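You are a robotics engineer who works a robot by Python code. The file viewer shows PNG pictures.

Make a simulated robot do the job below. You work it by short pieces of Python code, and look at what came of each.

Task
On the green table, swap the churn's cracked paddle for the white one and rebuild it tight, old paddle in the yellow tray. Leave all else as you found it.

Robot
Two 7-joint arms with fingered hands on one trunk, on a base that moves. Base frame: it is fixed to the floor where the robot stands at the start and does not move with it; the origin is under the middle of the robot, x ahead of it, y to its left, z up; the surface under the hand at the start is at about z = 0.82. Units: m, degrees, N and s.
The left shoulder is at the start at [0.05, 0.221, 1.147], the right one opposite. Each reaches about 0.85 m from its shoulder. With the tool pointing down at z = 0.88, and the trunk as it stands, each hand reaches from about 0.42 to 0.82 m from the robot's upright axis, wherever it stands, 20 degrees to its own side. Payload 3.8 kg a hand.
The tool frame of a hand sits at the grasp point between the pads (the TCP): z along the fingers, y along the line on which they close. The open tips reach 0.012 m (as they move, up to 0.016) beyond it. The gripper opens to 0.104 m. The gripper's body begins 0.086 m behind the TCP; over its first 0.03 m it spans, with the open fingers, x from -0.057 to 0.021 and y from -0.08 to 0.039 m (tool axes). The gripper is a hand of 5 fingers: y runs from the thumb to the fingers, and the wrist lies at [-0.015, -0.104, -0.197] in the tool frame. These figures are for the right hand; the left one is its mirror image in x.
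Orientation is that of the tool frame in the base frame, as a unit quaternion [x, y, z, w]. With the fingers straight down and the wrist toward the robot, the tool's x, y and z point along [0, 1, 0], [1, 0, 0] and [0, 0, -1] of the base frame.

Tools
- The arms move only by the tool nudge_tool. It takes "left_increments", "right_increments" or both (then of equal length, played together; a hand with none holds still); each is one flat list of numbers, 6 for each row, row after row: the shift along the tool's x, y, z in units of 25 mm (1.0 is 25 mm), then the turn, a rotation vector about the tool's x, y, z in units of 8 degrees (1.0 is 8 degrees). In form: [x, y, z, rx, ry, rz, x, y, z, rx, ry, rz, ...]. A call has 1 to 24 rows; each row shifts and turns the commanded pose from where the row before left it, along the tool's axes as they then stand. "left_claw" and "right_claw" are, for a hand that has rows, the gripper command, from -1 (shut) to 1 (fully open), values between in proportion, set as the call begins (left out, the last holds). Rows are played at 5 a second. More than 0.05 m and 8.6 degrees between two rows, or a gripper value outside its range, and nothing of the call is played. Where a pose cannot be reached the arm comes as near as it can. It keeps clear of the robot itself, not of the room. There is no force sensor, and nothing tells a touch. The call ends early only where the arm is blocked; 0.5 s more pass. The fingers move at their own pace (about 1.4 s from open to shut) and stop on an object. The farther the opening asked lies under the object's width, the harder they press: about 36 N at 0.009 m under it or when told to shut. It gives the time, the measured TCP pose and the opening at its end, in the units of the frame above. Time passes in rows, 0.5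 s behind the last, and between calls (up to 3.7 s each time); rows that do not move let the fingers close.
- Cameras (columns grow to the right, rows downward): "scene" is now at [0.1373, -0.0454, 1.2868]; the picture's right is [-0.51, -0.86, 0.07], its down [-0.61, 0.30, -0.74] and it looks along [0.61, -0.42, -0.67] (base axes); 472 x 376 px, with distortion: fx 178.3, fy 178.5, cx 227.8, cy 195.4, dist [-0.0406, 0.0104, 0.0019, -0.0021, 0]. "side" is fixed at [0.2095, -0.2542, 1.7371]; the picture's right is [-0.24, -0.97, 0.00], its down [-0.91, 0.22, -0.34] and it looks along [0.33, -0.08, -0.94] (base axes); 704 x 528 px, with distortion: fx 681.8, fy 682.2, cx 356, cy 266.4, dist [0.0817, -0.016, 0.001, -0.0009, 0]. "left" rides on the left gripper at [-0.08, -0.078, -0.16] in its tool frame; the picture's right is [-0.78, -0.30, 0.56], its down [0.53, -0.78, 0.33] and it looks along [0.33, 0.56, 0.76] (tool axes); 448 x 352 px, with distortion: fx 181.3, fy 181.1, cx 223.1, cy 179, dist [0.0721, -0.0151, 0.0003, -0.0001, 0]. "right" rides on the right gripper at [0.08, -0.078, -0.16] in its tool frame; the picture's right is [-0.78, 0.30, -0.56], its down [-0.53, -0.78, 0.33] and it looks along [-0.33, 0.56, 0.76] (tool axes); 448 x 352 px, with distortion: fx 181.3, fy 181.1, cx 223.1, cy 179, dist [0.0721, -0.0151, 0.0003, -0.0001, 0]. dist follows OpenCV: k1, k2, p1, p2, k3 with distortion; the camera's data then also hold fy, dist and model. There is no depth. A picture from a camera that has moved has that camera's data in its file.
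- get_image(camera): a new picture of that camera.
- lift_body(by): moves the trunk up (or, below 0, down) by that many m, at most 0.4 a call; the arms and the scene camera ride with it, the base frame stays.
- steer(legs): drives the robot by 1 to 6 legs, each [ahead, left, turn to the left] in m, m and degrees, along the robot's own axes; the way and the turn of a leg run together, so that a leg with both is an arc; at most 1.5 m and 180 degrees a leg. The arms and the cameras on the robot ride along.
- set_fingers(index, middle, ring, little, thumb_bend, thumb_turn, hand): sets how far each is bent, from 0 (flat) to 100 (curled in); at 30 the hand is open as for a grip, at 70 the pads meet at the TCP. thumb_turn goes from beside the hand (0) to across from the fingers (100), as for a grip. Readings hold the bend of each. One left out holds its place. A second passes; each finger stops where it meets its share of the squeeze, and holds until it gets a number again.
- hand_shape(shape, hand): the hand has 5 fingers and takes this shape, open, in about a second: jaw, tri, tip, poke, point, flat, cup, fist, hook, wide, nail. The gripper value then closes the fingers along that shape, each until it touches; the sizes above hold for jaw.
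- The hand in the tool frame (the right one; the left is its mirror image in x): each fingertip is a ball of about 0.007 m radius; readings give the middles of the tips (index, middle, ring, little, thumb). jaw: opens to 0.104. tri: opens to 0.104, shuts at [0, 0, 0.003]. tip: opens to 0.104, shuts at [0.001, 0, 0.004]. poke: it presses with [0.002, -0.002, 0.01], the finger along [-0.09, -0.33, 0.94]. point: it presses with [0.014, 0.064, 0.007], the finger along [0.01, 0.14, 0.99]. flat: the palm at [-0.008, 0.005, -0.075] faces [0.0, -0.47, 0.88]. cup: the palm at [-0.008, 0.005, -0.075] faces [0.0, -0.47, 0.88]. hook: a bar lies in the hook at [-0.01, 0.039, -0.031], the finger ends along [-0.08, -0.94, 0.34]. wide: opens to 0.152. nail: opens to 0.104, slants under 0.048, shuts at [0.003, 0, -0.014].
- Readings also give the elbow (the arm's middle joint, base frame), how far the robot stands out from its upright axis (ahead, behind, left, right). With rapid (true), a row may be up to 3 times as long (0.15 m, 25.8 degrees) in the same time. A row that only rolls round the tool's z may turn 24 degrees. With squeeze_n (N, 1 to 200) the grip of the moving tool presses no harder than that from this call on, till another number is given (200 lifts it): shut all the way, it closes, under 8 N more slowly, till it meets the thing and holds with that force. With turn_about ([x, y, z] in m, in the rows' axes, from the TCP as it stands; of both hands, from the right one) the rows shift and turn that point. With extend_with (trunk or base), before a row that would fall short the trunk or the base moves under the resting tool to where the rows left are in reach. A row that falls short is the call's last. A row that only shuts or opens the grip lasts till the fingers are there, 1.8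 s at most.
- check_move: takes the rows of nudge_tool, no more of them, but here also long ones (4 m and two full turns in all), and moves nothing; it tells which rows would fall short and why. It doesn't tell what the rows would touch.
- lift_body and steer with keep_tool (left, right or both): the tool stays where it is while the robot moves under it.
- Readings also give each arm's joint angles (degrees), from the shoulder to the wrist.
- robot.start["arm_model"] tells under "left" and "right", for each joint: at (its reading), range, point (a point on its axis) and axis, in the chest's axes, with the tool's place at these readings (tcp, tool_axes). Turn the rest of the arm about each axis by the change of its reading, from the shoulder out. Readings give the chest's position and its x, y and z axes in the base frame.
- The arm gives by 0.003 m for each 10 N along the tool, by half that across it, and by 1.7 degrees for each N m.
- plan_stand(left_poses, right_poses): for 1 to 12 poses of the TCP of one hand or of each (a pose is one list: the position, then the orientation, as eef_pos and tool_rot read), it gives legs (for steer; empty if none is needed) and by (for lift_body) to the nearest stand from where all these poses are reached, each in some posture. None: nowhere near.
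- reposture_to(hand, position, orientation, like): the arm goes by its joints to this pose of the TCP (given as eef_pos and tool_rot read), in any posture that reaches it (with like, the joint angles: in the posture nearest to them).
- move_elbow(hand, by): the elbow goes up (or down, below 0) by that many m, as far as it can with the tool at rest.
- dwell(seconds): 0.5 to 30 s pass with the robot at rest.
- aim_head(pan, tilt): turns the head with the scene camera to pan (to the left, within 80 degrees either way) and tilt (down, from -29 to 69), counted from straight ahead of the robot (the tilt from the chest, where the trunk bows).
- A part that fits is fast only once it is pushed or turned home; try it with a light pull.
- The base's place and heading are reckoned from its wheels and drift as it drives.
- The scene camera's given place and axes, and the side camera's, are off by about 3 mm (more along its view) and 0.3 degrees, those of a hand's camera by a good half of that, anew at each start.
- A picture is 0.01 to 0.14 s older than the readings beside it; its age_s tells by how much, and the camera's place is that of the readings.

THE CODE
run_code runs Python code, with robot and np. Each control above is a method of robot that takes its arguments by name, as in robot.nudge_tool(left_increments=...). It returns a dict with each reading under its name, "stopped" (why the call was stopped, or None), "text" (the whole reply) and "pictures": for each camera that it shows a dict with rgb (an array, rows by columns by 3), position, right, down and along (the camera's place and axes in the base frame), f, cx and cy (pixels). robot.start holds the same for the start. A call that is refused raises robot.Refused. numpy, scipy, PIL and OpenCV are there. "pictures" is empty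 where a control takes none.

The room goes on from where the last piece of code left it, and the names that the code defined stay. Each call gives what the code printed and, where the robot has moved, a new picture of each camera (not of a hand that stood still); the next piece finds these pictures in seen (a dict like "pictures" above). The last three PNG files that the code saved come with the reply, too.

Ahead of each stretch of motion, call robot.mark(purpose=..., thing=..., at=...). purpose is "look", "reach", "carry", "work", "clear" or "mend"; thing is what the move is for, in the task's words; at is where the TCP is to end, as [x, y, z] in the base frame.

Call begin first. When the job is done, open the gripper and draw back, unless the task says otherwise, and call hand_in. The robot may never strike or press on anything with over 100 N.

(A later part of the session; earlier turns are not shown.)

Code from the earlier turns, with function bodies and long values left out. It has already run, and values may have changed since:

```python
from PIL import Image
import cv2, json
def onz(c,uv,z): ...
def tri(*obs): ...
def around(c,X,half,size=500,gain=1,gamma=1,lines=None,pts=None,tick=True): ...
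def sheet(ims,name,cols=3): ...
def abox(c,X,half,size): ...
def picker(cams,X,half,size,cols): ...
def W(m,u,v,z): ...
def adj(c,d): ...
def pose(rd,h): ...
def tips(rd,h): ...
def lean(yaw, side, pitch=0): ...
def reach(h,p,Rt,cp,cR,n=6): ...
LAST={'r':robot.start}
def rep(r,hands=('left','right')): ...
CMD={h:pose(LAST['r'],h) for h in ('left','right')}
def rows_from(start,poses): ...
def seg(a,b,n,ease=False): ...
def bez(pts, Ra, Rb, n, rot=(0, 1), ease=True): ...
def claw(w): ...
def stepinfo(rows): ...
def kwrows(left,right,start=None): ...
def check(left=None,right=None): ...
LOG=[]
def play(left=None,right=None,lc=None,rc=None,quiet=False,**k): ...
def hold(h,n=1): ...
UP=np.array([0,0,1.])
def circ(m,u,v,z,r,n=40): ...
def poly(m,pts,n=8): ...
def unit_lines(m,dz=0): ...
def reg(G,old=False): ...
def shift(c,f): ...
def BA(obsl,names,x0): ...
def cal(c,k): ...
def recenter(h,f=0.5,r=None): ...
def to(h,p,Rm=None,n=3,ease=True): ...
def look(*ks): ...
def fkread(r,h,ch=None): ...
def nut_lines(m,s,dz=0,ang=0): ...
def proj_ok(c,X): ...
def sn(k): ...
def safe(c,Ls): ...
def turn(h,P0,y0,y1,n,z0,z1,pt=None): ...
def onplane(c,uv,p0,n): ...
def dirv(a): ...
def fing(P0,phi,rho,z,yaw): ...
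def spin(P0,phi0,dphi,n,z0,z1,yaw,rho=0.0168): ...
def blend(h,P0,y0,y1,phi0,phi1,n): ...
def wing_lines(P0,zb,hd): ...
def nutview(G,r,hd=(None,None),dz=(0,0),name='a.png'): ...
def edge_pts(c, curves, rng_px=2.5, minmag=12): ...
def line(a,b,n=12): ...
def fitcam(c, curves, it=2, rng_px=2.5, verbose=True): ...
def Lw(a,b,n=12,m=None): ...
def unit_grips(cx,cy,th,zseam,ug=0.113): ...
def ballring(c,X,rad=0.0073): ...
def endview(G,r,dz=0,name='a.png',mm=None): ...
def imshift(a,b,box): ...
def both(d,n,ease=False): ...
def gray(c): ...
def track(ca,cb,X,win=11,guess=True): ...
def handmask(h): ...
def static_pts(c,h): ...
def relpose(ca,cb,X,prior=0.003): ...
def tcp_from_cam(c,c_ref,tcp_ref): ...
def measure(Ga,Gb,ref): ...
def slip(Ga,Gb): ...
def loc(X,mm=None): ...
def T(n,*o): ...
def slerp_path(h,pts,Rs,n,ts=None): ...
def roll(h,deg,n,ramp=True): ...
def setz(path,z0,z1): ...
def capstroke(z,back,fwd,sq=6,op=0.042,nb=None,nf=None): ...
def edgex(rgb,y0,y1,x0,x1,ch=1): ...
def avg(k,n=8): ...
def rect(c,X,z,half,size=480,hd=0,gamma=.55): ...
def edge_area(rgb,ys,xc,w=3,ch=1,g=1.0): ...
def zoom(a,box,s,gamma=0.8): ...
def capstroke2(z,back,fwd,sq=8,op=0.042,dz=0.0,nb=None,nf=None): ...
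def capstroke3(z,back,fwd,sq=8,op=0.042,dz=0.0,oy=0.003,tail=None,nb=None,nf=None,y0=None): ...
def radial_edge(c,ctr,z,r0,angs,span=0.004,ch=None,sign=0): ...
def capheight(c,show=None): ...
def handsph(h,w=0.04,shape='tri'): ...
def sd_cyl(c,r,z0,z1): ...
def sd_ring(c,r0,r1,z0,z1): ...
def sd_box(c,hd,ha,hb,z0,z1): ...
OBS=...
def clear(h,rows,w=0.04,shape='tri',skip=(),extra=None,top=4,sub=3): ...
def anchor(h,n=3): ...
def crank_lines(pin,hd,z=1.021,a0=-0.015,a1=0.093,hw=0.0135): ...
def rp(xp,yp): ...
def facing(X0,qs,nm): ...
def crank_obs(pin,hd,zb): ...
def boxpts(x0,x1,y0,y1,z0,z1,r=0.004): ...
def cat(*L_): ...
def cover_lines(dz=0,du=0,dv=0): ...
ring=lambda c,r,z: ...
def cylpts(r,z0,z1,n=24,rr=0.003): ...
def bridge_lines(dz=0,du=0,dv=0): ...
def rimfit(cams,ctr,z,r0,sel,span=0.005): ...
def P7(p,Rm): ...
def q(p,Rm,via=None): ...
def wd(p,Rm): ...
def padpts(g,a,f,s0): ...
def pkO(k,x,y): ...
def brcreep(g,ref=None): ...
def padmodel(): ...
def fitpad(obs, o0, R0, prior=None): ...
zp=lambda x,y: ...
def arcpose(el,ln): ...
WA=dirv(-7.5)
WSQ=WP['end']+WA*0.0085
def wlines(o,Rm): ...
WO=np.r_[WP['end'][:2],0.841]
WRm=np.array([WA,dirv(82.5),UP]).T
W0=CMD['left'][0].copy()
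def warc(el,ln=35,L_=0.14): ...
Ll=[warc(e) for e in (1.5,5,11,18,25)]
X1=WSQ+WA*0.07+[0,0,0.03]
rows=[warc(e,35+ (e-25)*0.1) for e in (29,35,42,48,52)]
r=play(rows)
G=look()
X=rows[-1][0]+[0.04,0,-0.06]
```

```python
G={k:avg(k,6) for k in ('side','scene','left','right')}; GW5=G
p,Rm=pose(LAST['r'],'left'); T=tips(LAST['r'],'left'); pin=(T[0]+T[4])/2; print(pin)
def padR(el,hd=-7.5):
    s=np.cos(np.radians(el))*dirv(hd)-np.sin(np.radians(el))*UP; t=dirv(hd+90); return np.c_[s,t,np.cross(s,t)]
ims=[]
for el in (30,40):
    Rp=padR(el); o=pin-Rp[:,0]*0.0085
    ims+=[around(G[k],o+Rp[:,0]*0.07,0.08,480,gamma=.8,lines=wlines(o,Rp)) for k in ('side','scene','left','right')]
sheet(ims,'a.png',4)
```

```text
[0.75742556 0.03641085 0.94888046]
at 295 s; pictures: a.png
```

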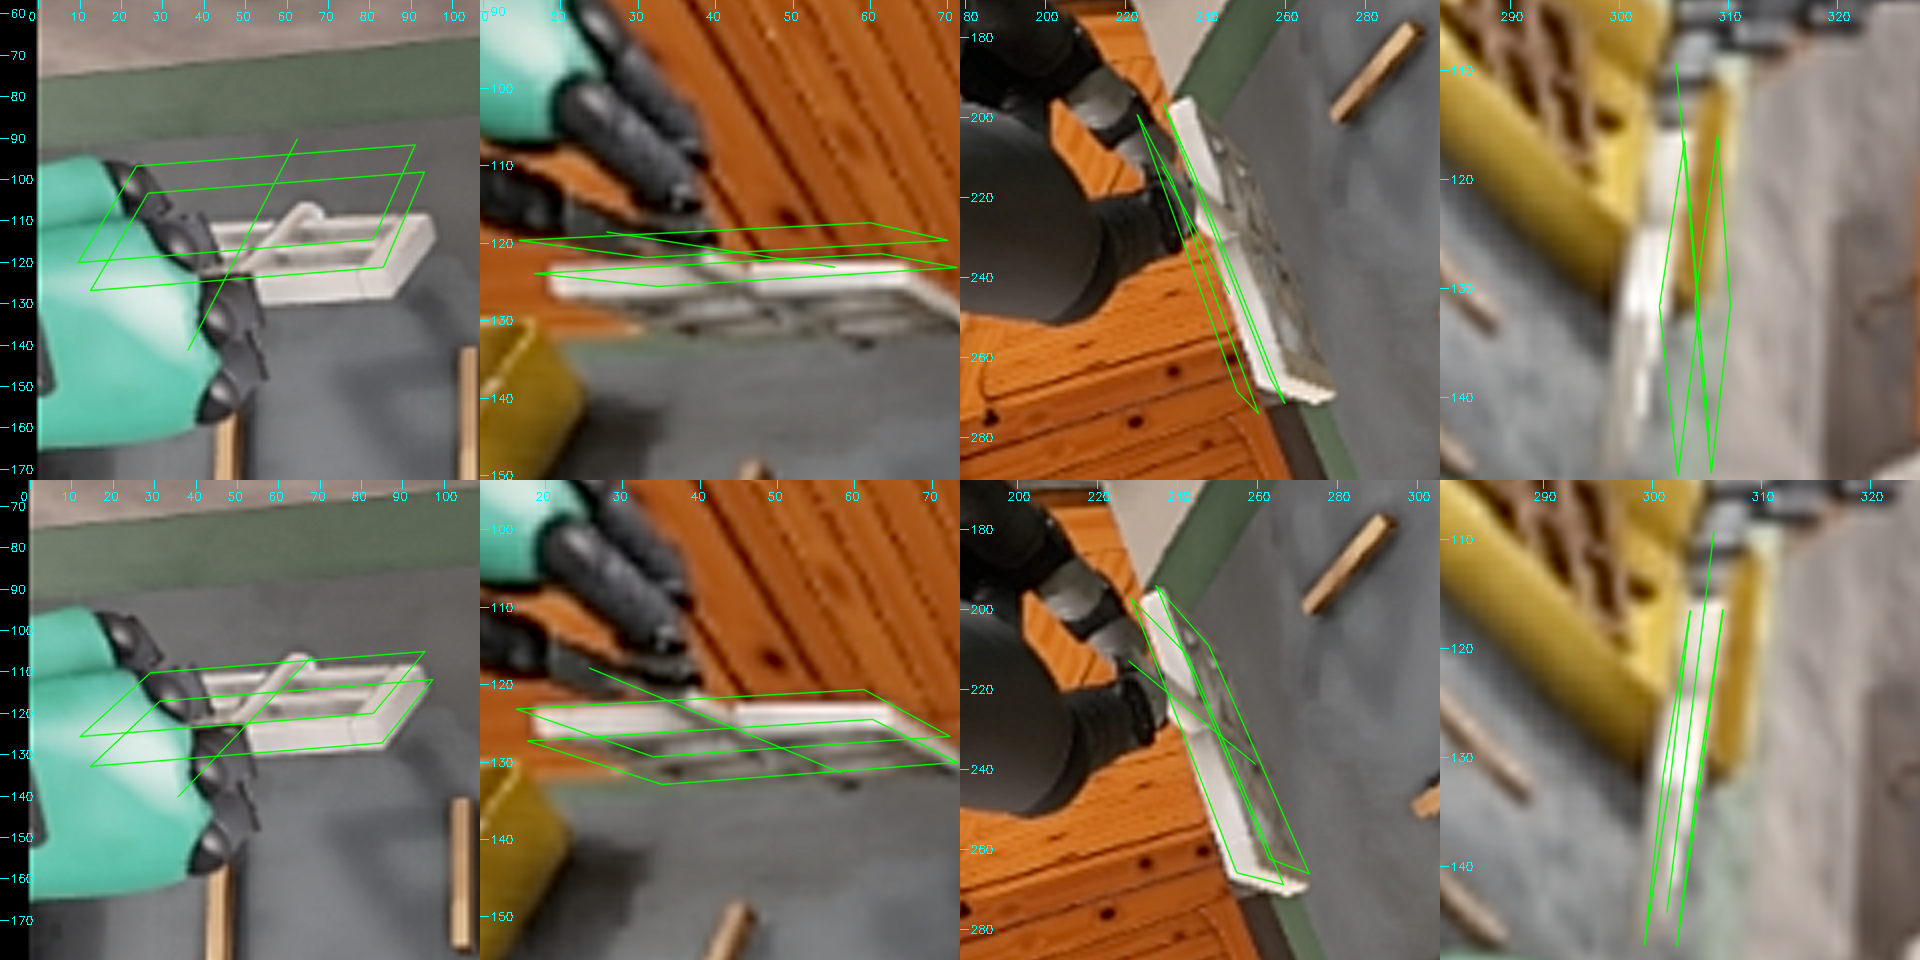

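```python
robot.mark(purpose='carry',thing='white paddle',at=[0.7565,0.035,1.113])
r=robot.lift_body(by=0.16,keep_tool='right'); LAST['r']=r
print(r['text'])
CMD['left']=pose(r,'left')
G={k:avg(k,4) for k in ('side','scene','left','right')}; GW6=G
T=tips(r,'left'); pin=(T[0]+T[4])/2
Rp=padR(40); o=pin-Rp[:,0]*0.0085
sheet([around(G[k],o+Rp[:,0]*0.07,0.09,480,gamma=.8,lines=wlines(o,Rp)) for k in ('side','scene','left','right')],'a.png',4)
print(brcreep(G))
```

```text
time_s: 296.9
left_eef_pos: [0.7586, 0.0351, 1.0358]
left_tool_rot: [0.944, -0.065, 0.323, 0.022]
left_opening: 0.0006
left_shape: tip
left_bend: [69.0, 100.0, 100.0, 100.0, 69.0, 100.0]
left_fingertips: [[-0.0025, 0.0073, 0.0038], [0.0082, -0.0027, -0.0592], [0.025, -0.0046, -0.0661], [0.0368, -0.0058, -0.0701], [-0.0009, -0.0101, 0.003]]
left_joint angles: [91.9, 11.1, -36.8, 26.6, 79.7, -73.4, -106.3]
left_elbow: [0.3394, 0.1601, 1.1405]
left hand out of reach, approached as far as the arm can: row 1
right_eef_pos: [0.4898, -0.4755, 1.0342]
right_tool_rot: [0.043, 0.999, 0.001, 0.0]
right_opening: 0.0298
right_shape: tri
right_bend: [57.0, 57.0, 100.0, 100.0, 57.0, 100.0]
right_fingertips: [[0.0088, 0.0231, 0.0044], [-0.0082, 0.0235, 0.0038], [-0.0258, -0.0038, -0.0655], [-0.0368, -0.0064, -0.0709], [-0.0006, -0.0262, 0.0033]]
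right_joint angles: [120.7, 70.5, -105.8, 77.1, 132.2, -89.2, -77.0]
right_elbow: [0.1722, -0.5864, 1.1883]
trunk travel left (down, up): [-0.228, 0.228]
robot x, y, heading: [-0.0004, -0.0966, 0.1]
stands out: [0.777, 0.316, 0.331, 0.543]
chest position: [0.0115, -0.0979, 1.1528]
chest axes: [[0.99, 0.0016, -0.1408], [-0.0015, 1.0, 0.0005], [0.1408, -0.0002, 0.99]]
head pan, tilt: [-30.8, 35.3]
[[-1.1699999570846558, 2.690000057220459], [-0.5899999737739563, 0.49000000953674316], [1.1699999570846558, -0.029999999329447746], [-3.140000104904175, 0.6200000047683716]]
at 297 s; pictures: scene, left, side, a.png
```

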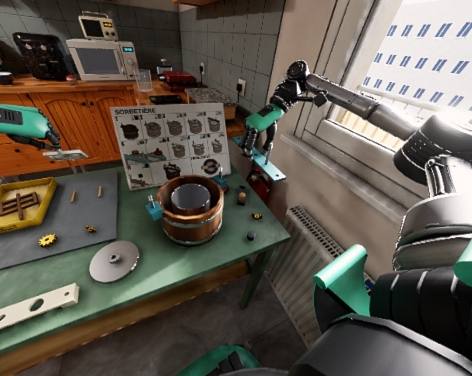

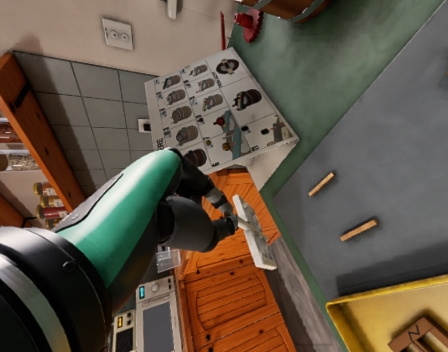

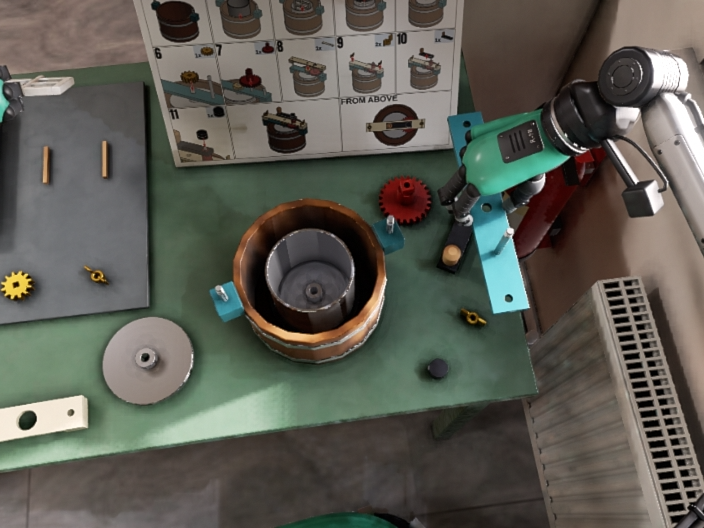

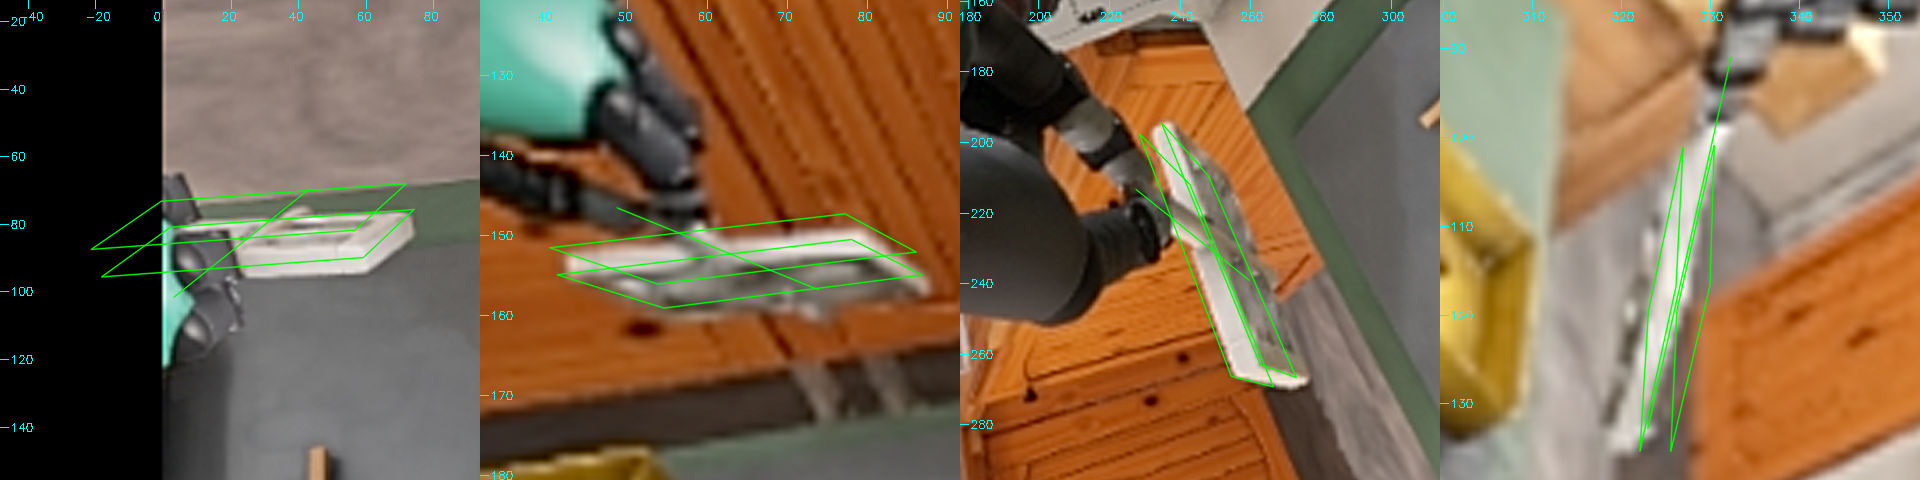

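```python
for k in ('white','wshaft'): OBS.pop(k,None)
p,Rm=CMD['left']
a_t=Rm.T@padR(42)[:,0]; f_t=Rm.T@padR(42)[:,1]; print(a_t,f_t)
g_t=np.array([-0.0017,-0.0014,0.0034])
LPD=padpts(g_t,a_t,f_t,0.0085)
Rb=lean(-80.3,-9)
pb=np.r_[0.5002,-0.2656,1.112]-Rb@g_t
rows=bez([p,[0.70,0.0,1.09],[0.56,-0.19,1.125],pb],Rm,Rb,16,rot=(0,0.85))
check(rows)
clear('left',[CMD['left']]+rows,0.01,'tip',extra=LPD)
```

```text
[ 0.1774817  -0.00448197  0.98411389] [-0.00536814 -0.99997916 -0.0035861 ]
{'left_increments': (16, np.float64(37.5), np.float64(3.7))}
every row is in reach
left fingertips at the last pose, as now bent (base frame): [[0.502, -0.276, 1.113], [0.52, -0.262, 1.173], [0.537, -0.258, 1.178], [0.549, -0.254, 1.18], [0.5, -0.259, 1.114]]
left clear: [('tub', 21, 'LOAD', 11.7), ('can', 26, 'LOAD', 13.0), ('studL', 43, 'LOAD', 13.7), ('lugL', 45, 'LOAD', 13.3)]
at 297 s; pictures: scene, side
```

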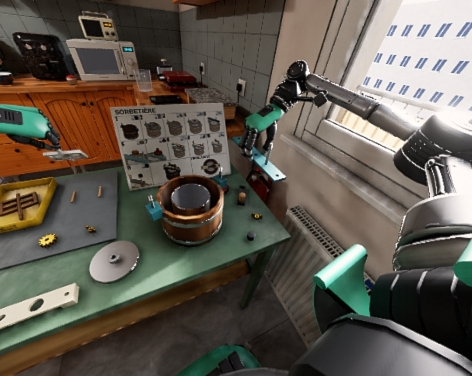

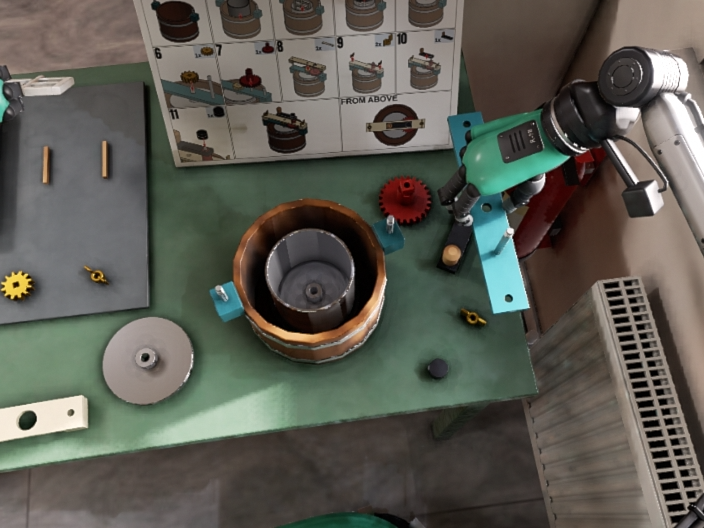

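```python
robot.mark(purpose='carry',thing='white paddle',at=pb.round(4).tolist())
r=play(rows)
G={k:avg(k,6) for k in ('side','scene','left','right')}; GW7=G
T=tips(r,'left'); pin=(T[0]+T[4])/2; print(pin)
Rp=padR(90,9.7); o=pin-Rp[:,0]*0.0085
sheet([around(G[k],o+Rp[:,0]*0.08,0.09,640,gamma=.8,lines=wlines(o,Rp)) for k in ('side','scene','left','right')],'a.png',2)
sheet([around(G[k],o+Rp[:,0]*0.08,0.09,900,gamma=.8) for k in ('side','scene','left','right')],'b.png',2)
```

```text
t 300.6 stopped None
  left cmd [ 0.5026 -0.2666  1.1151] err mm [ 0.4 -2.9  1.1] deg [-0.1  0.2  0.3] open 0.0006 q [102, -4, -63, 54, 98, -82, -18] tips [-0.0025, 0.0073, 0.0038] [0.0, -0.0106, 0.0024]
[ 0.50100957 -0.26818194  1.11333715]
at 301 s; pictures: scene, left, side, a.png, b.png
```

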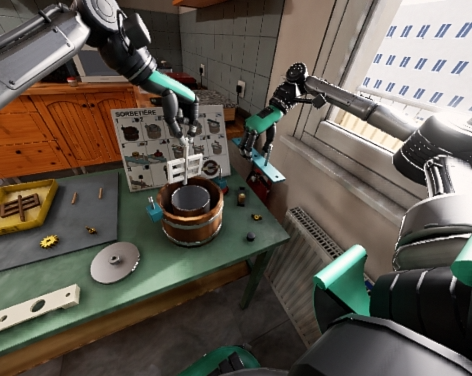

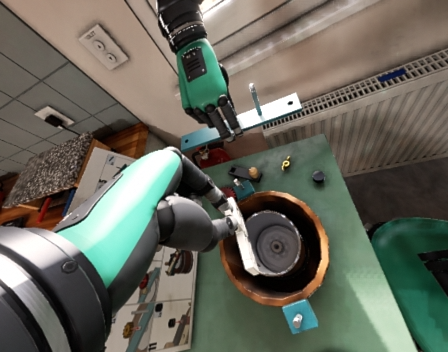

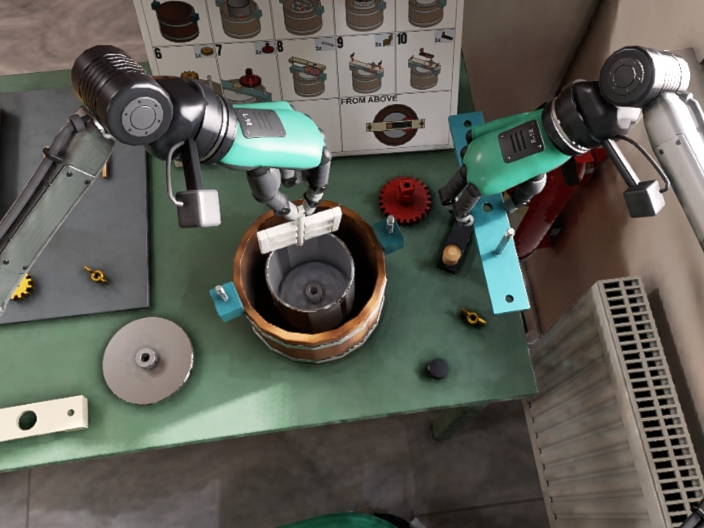

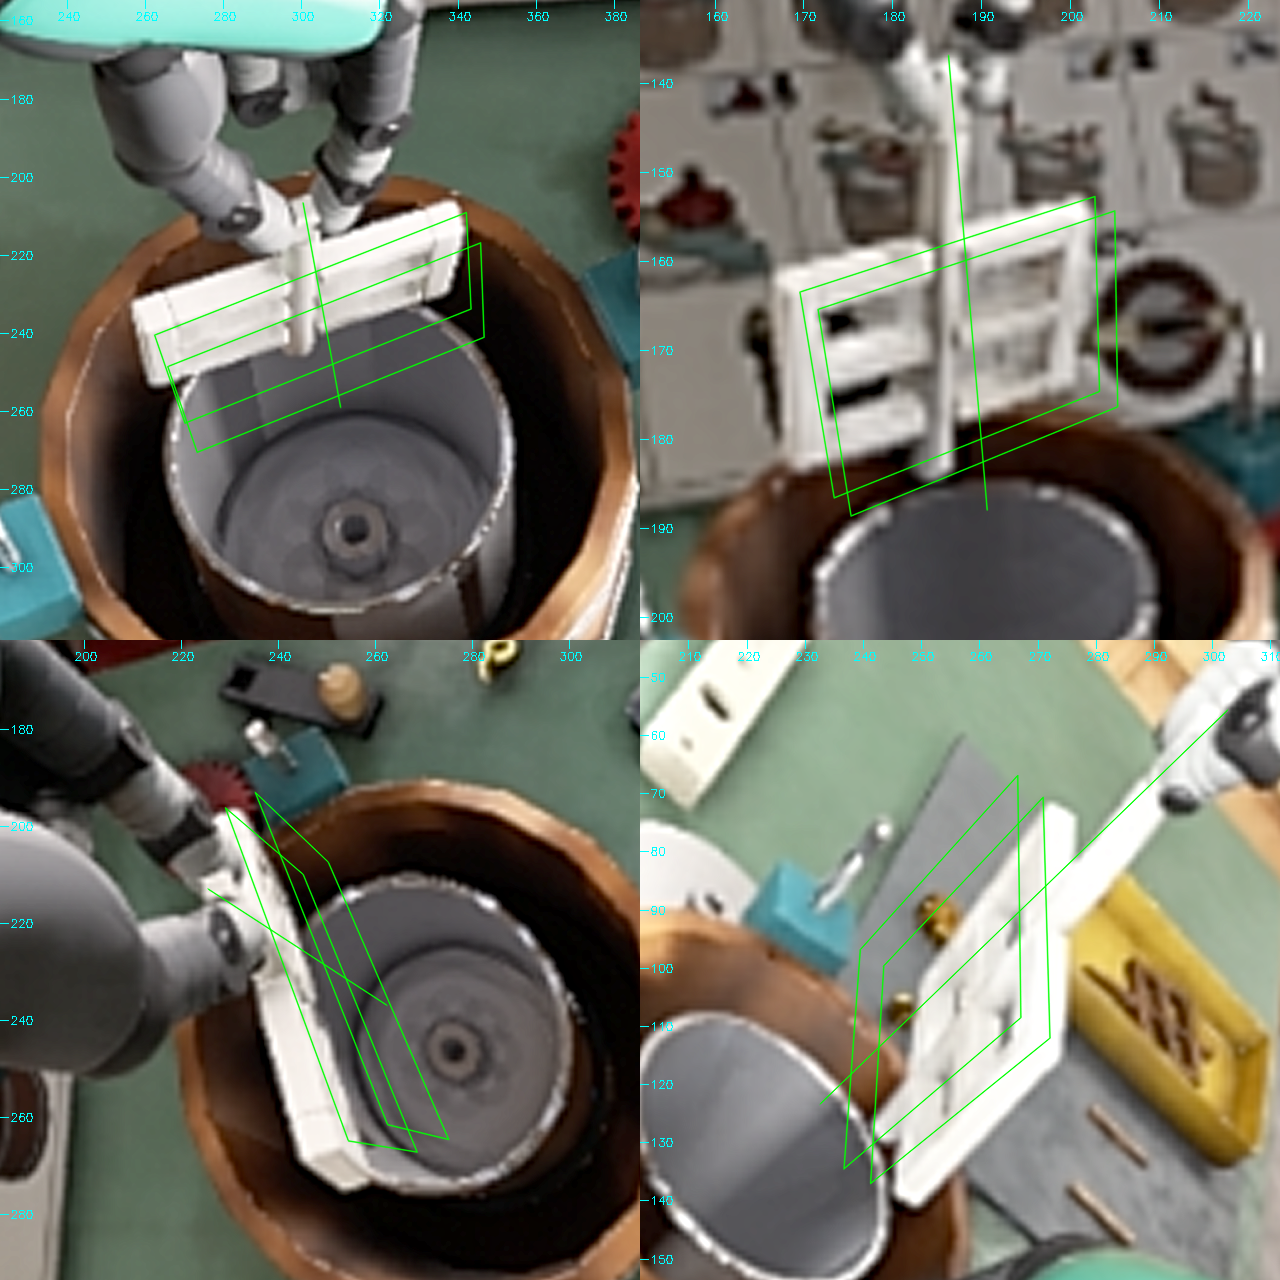

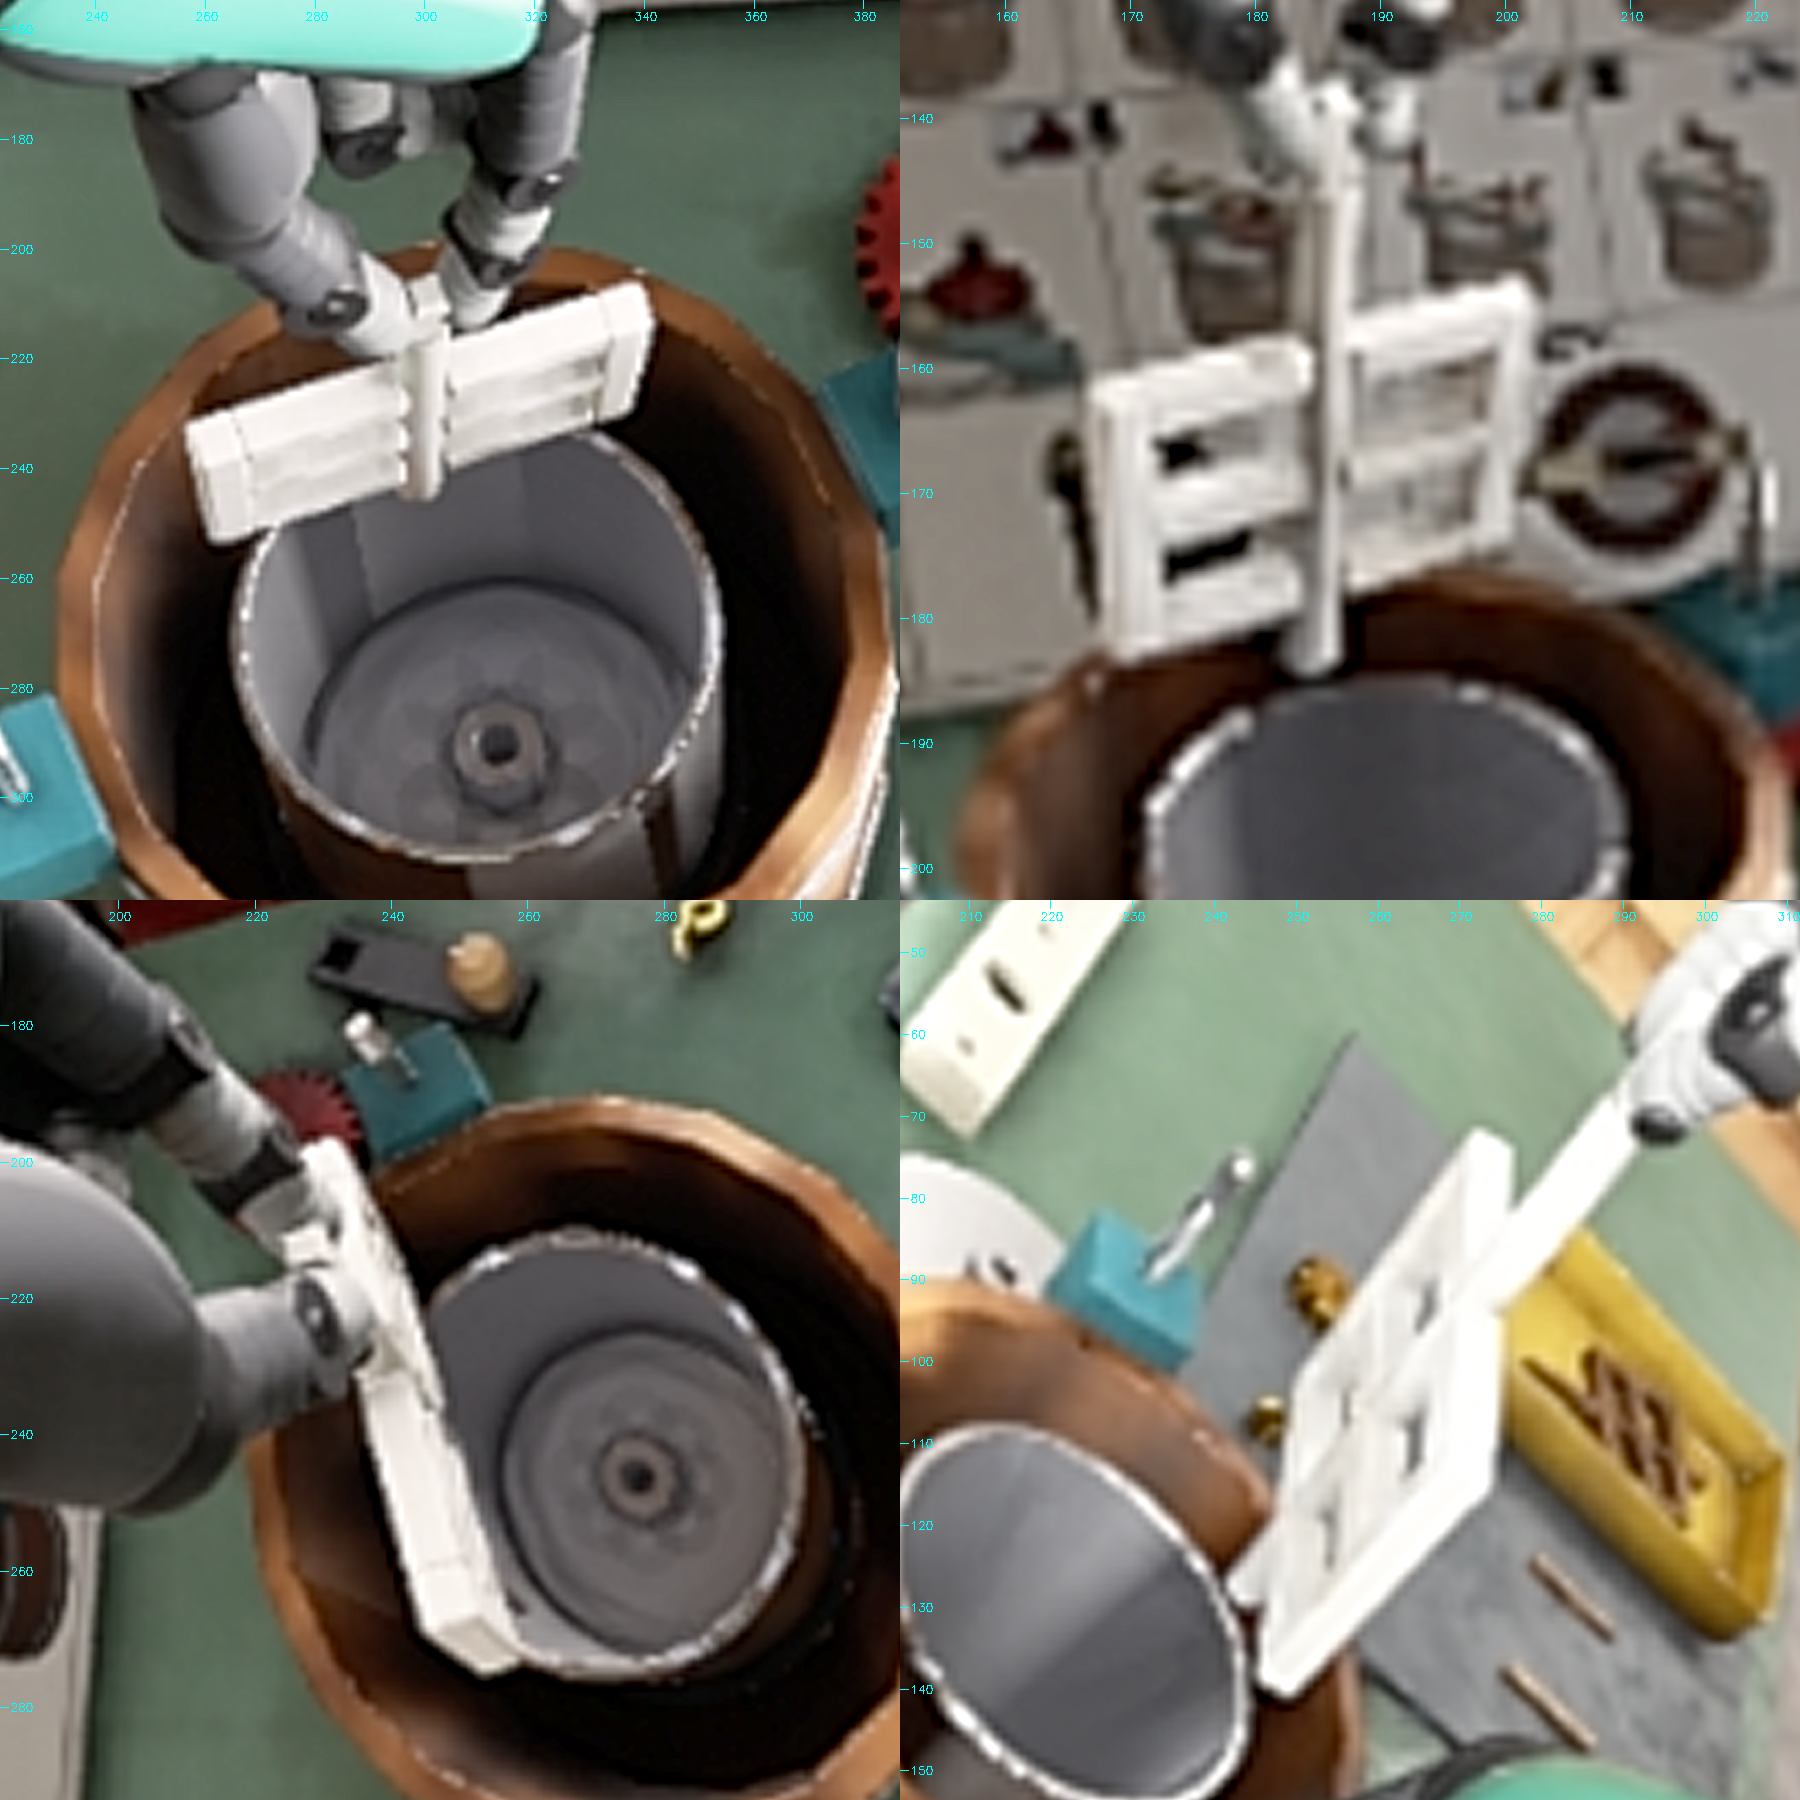

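```python
cams=[G[k] for k in ('side','scene','left','right')]
pk=picker(cams,o+Rp[:,0]*0.08,0.09,900,2)
S0,S1,HT,HN=0.0555,0.1245,0.046,0.005
obs=[(*pk(186,421),(S0,HT,HN)),(*pk(200,462),(S0,HT,-HN)),(*pk(640,281),(S0,-HT,HN)),(*pk(654,320),(S0,-HT,-HN)),(*pk(213,545),(S1,HT,-HN)),(*pk(640,408),(S1,-HT,-HN)),
 (*pk(428,293),(0,0,0)),(*pk(424,482),(0.148,0,0)),
 (*pk(1310,660),(0.148,0,0)),(*pk(1118,405),(S0,HT,-HN)),(*pk(1128,662),(S1,HT,-HN)),(*pk(1533,300),(S0,-HT,-HN)),(*pk(1512,548),(S1,-HT,-HN)),
 (*pk(420,1635),(S0,HT,HN)),(*pk(465,1615),(S0,HT,-HN)),(*pk(482,1677),(S1,HT,HN)),(*pk(522,1657),(S1,HT,-HN)),
 (*pk(1258,1688),(S1,-HT,-HN)),(*pk(1290,1697),(S1,-HT,HN)),(*pk(1478,1128),(S0,HT,-HN)),(*pk(1512,1146),(S0,HT,HN)),(*pk(1238,1590),(0.148,0,0))]
o1,R1,f=fitpad(obs,o,Rp); print(o1,R1[:,0],R1[:,1],'tip',o1+R1[:,0]*0.148); print(f.reshape(-1,2).round(1).tolist())
print('tilt',np.degrees(np.arcsin(R1[:,0]@dirv(9.7))),np.degrees(np.arcsin(R1[:,0]@dirv(99.7))),'pinch s',(pin-o1)@R1)
sheet([around(c,o1+R1[:,0]*0.075,0.08,900,gamma=1.3,lines=wlines(o1,R1)) for c in cams],'a.png',2)
```

```text
[ 0.50098806 -0.2682355   1.11974843] [ 0.16868873  0.05075421 -0.98436178] [-0.10356107  0.99405854  0.03350706] tip [ 0.52595399 -0.26072388  0.97406288]
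[[0.7, -1.2], [1.0, 0.1], [-0.3, -0.9], [0.1, 0.5], [1.6, -1.2], [-1.3, 0.2], [-0.2, -0.7], [-0.6, -1.0], [0.4, 0.2], [-0.6, 0.3], [-0.2, 0.3], [0.7, 0.0], [0.0, -0.2], [0.1, 0.2], [2.0, 0.6], [-0.2, -0.5], [0.7, 0.5], [-1.1, -1.5], [-0.2, -0.4], [-0.5, -0.1], [0.3, 0.6], [0.1, 0.1]]
tilt 10.068684434017188 1.2380484133049667 pinch s [ 0.00631736 -0.00016381 -0.00108254]
at 301 s; pictures: a.png
```

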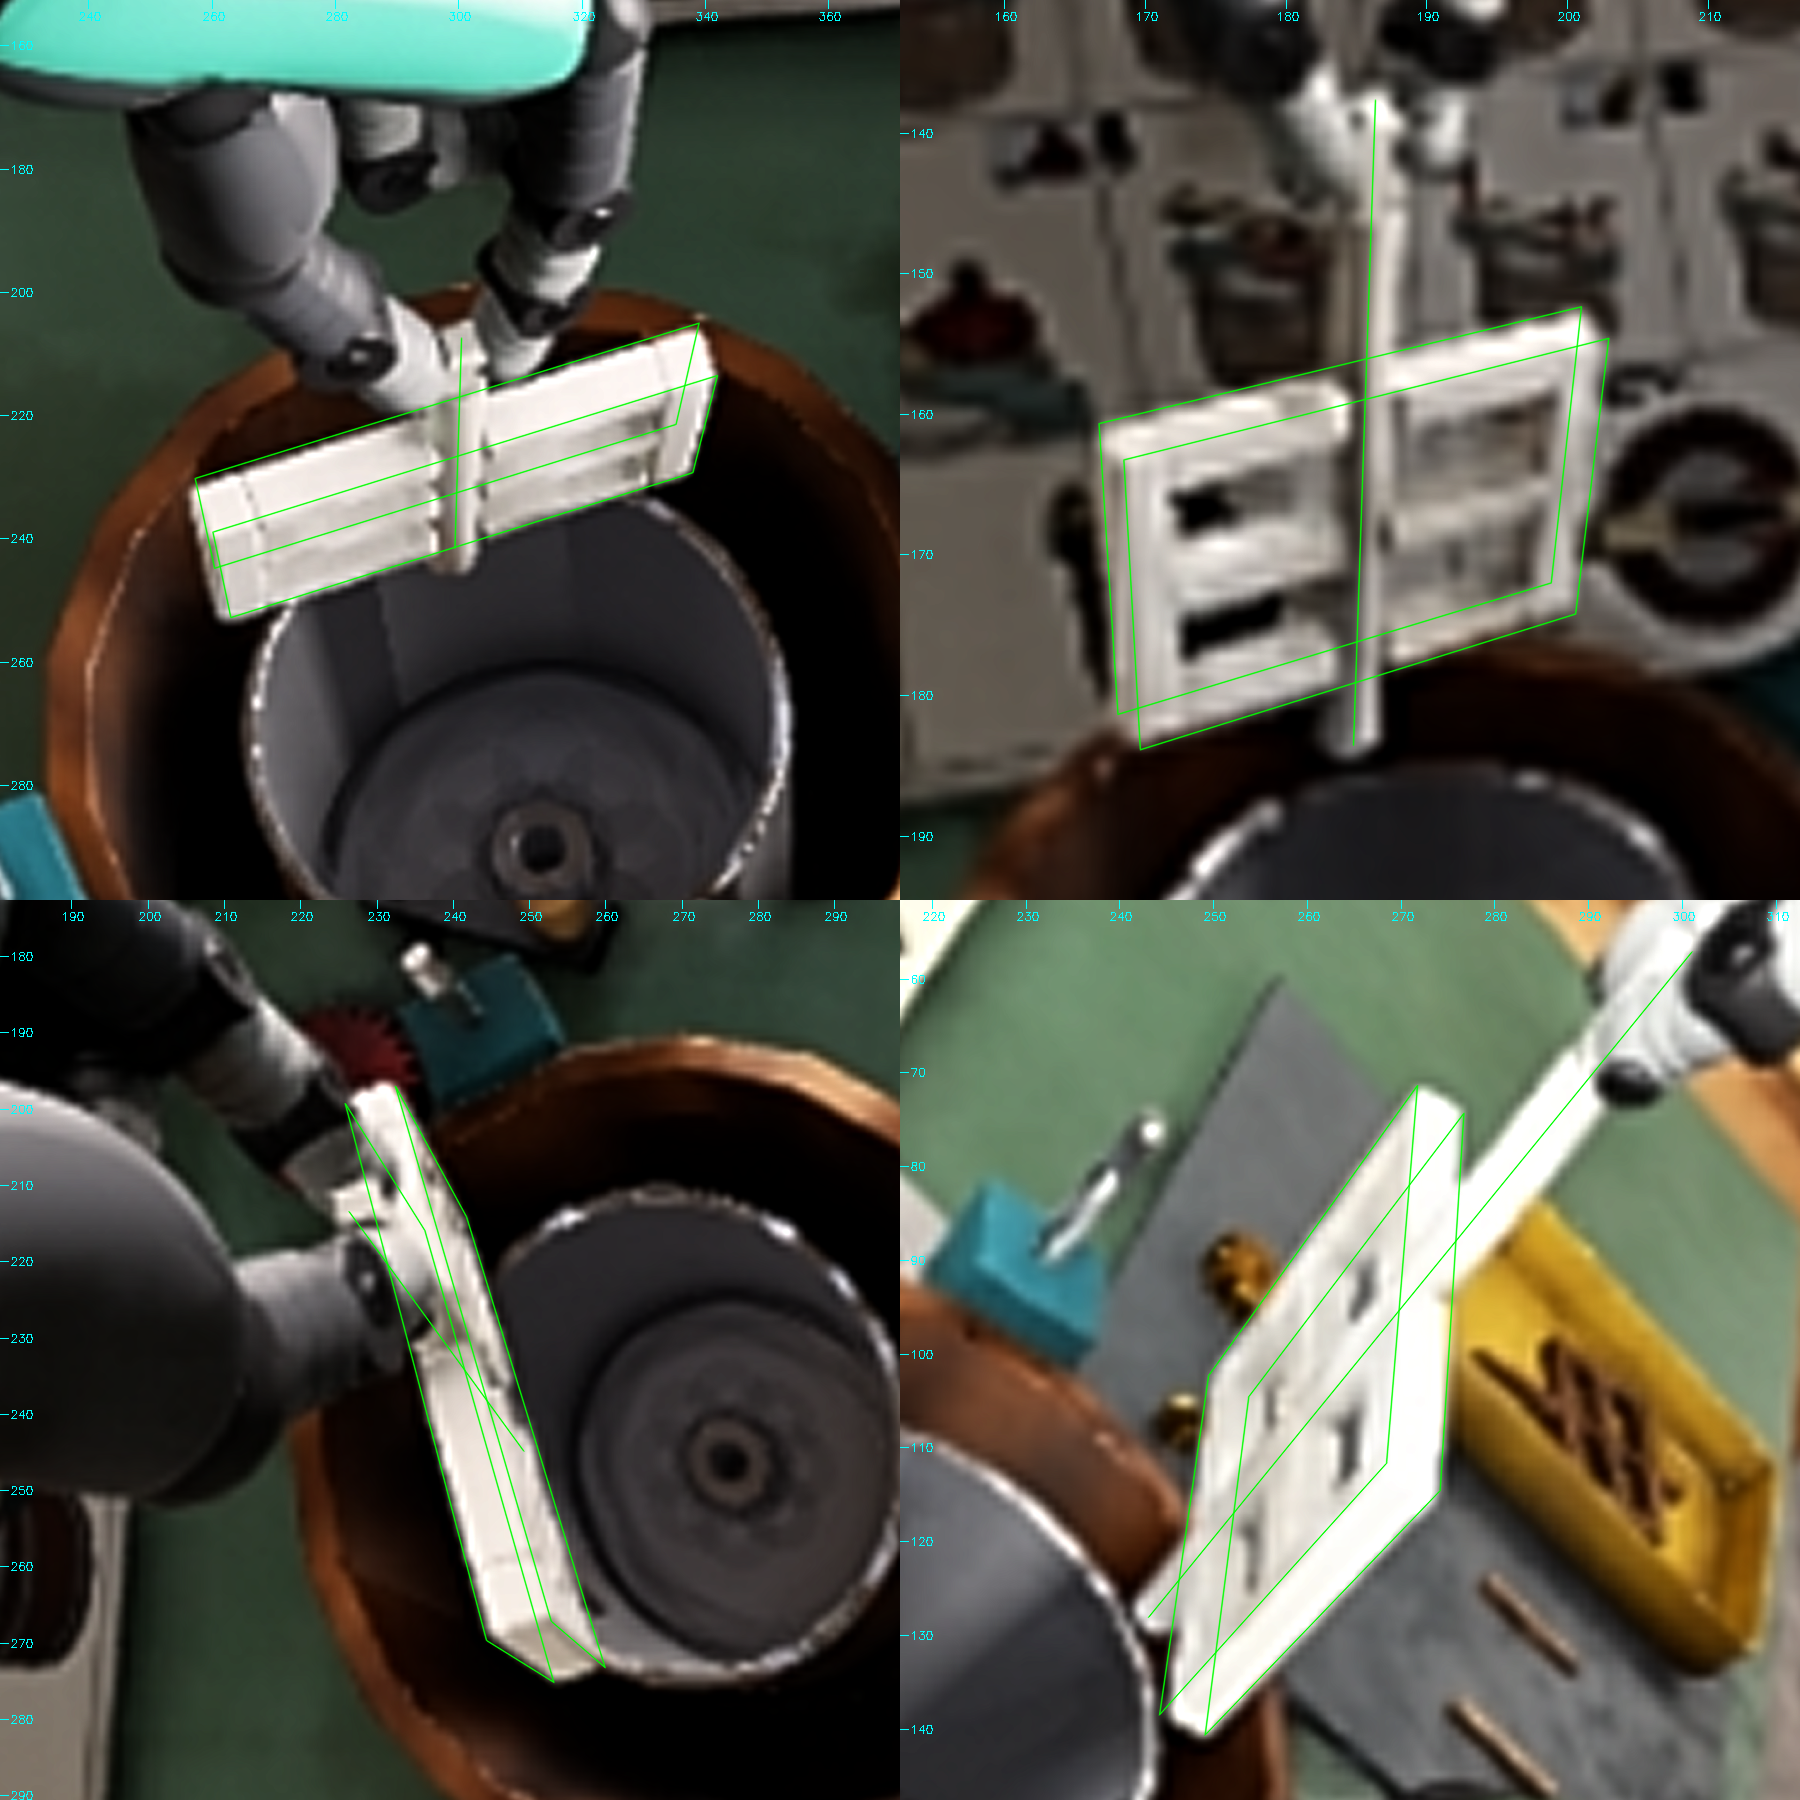

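```python
SK=np.array([0.5002,-0.2656,0.855])
sheet([around(G[k],SK,0.02,600,gamma=.7,lines=[ring(SK,0.01,0.855),ring(SK,0.0057,0.855)]) for k in ('side','left')]+[around(G[k],SK,0.02,600,gamma=.7) for k in ('side','left')],'a.png',2)
def handfor(h,rd,o_now,R_now,o_des,R_des):
    p,Rm=pose(rd,h); D=R_des@R_now.T
    return o_des+D@(p-o_now),D@Rm
pd_,Rd_=handfor('left',LAST['r'],o1,R1,np.array([0.5002,-0.2656,1.08]),padR(90,10.13))
print(pd_,Rd_.round(3))
for l in LOG[-4:]: print(l[0],l[1],l[3].round(1),l[4].round(2))
```

```text
[ 0.50169606 -0.26694203  1.07623185] [[ 0.916  0.25  -0.315]
 [ 0.229 -0.968 -0.103]
 [-0.33   0.023 -0.944]]
291.9 left [ 1.1  0.4 -0.6] [ 0.04 -0.24  0.06]
293.4 left [ 1.   0.2 -1. ] [-0.06 -0.23  0.03]
294.9 left [ 0.4  0.7 -2.3] [ 0.38 -0.1  -0.37]
300.6 left [ 0.4 -2.9  1.1] [-0.15  0.2   0.32]
at 301 s; pictures: a.png
```

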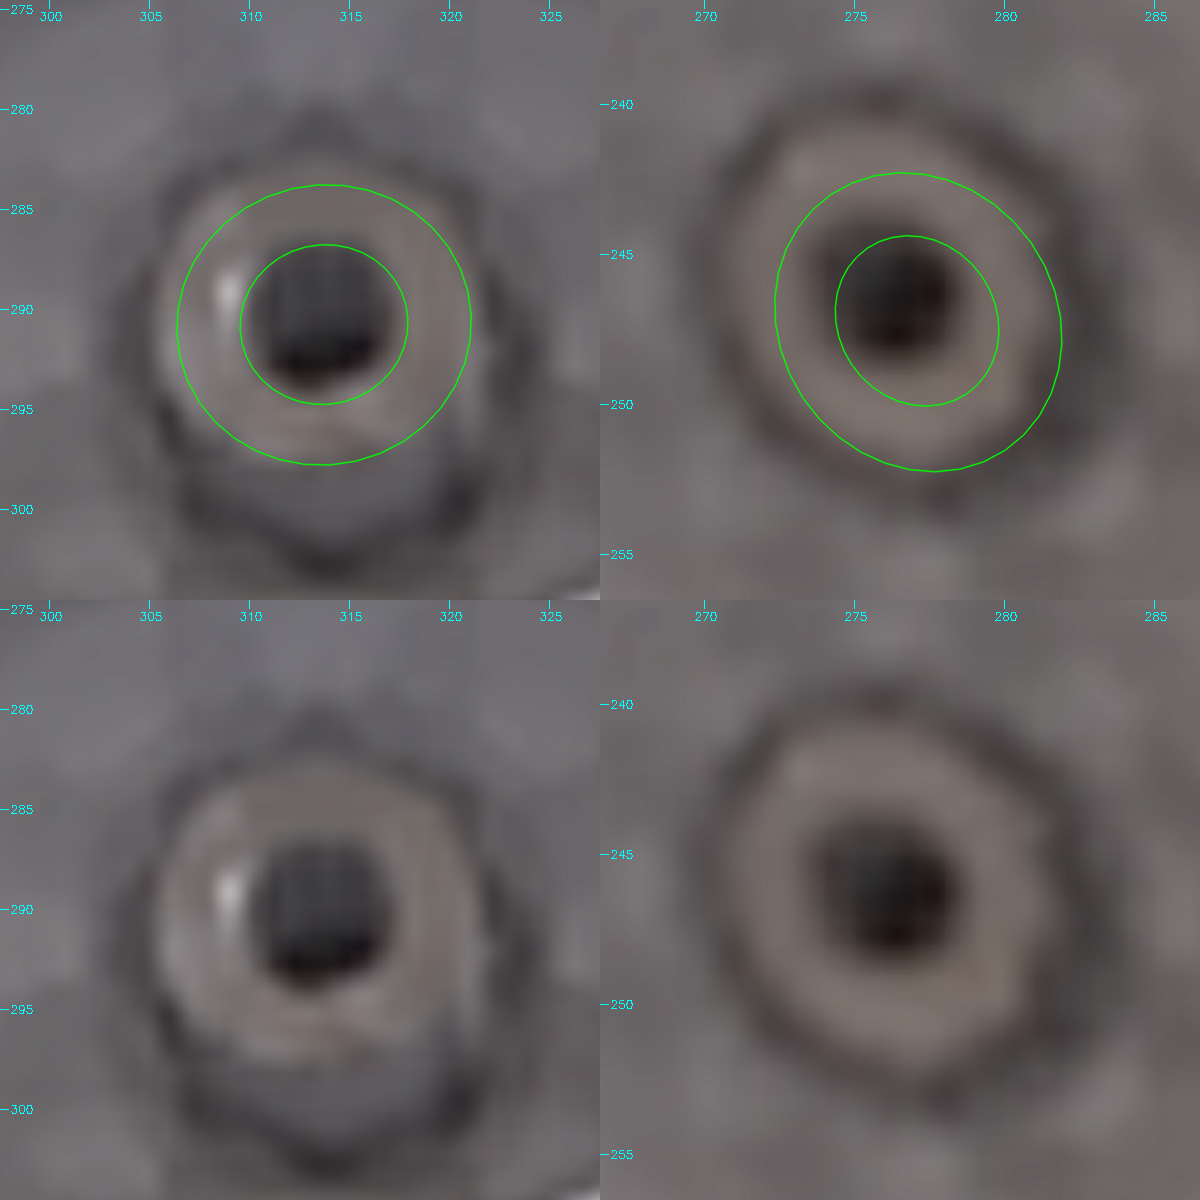

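```python
print(tri((G['side'],(313.5,290.2)),(G['left'],(276.0,246.2))), onz(G['side'],(313.5,290.2),0.855))
anchor('left',1)
rows=bez([CMD['left'][0],CMD['left'][0]+[0,0,-0.004],pd_+[0,0,0.012],pd_],CMD['left'][1],Rd_,6,rot=(0,0.7))
check(rows)
robot.mark(purpose='carry',thing='white paddle',at=pd_.round(4).tolist())
r=play(rows)
G={k:avg(k,6) for k in ('side','scene','left','right')}; GW8=G
cams=[G[k] for k in ('side','scene','left','right')]
o=np.array([0.5002,-0.2656,1.08]); Rp=padR(90,10.13)
sheet([around(c,o+Rp[:,0]*0.075,0.08,900,gamma=1.3,lines=wlines(o,Rp)) for c in cams],'a.png',2)
sheet([around(c,o+Rp[:,0]*0.075,0.08,900,gamma=1.3) for c in cams],'b.png',2)
```

```text
(array([ 0.5001, -0.266 ,  0.8593]), array([ 0.4, -0.5,  0.7,  0.5])) [ 0.50099382 -0.26549068  0.855     ]
left anchored by [ 0.4 -2.9  1.1] [-0.15  0.2   0.32]
{'left_increments': (6, np.float64(10.0), np.float64(2.6))}
every row is in reach
left fingertips at the last pose, as now bent (base frame): [[0.5, -0.273, 1.074], [0.528, -0.255, 1.129], [0.544, -0.249, 1.131], [0.556, -0.244, 1.131], [0.498, -0.256, 1.074]]
t 302.2 stopped None
  left cmd [ 0.5017 -0.2669  1.0762] err mm [0.2 2.6 1.5] deg [ 0.3 -0.1  0. ] open 0.0006 q [98, -1, -69, 55, 107, -77, -15] tips [-0.0025, 0.0073, 0.0038] [0.0, -0.0106, 0.0024]
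at 302 s; pictures: scene, left, side, a.png, b.png
```

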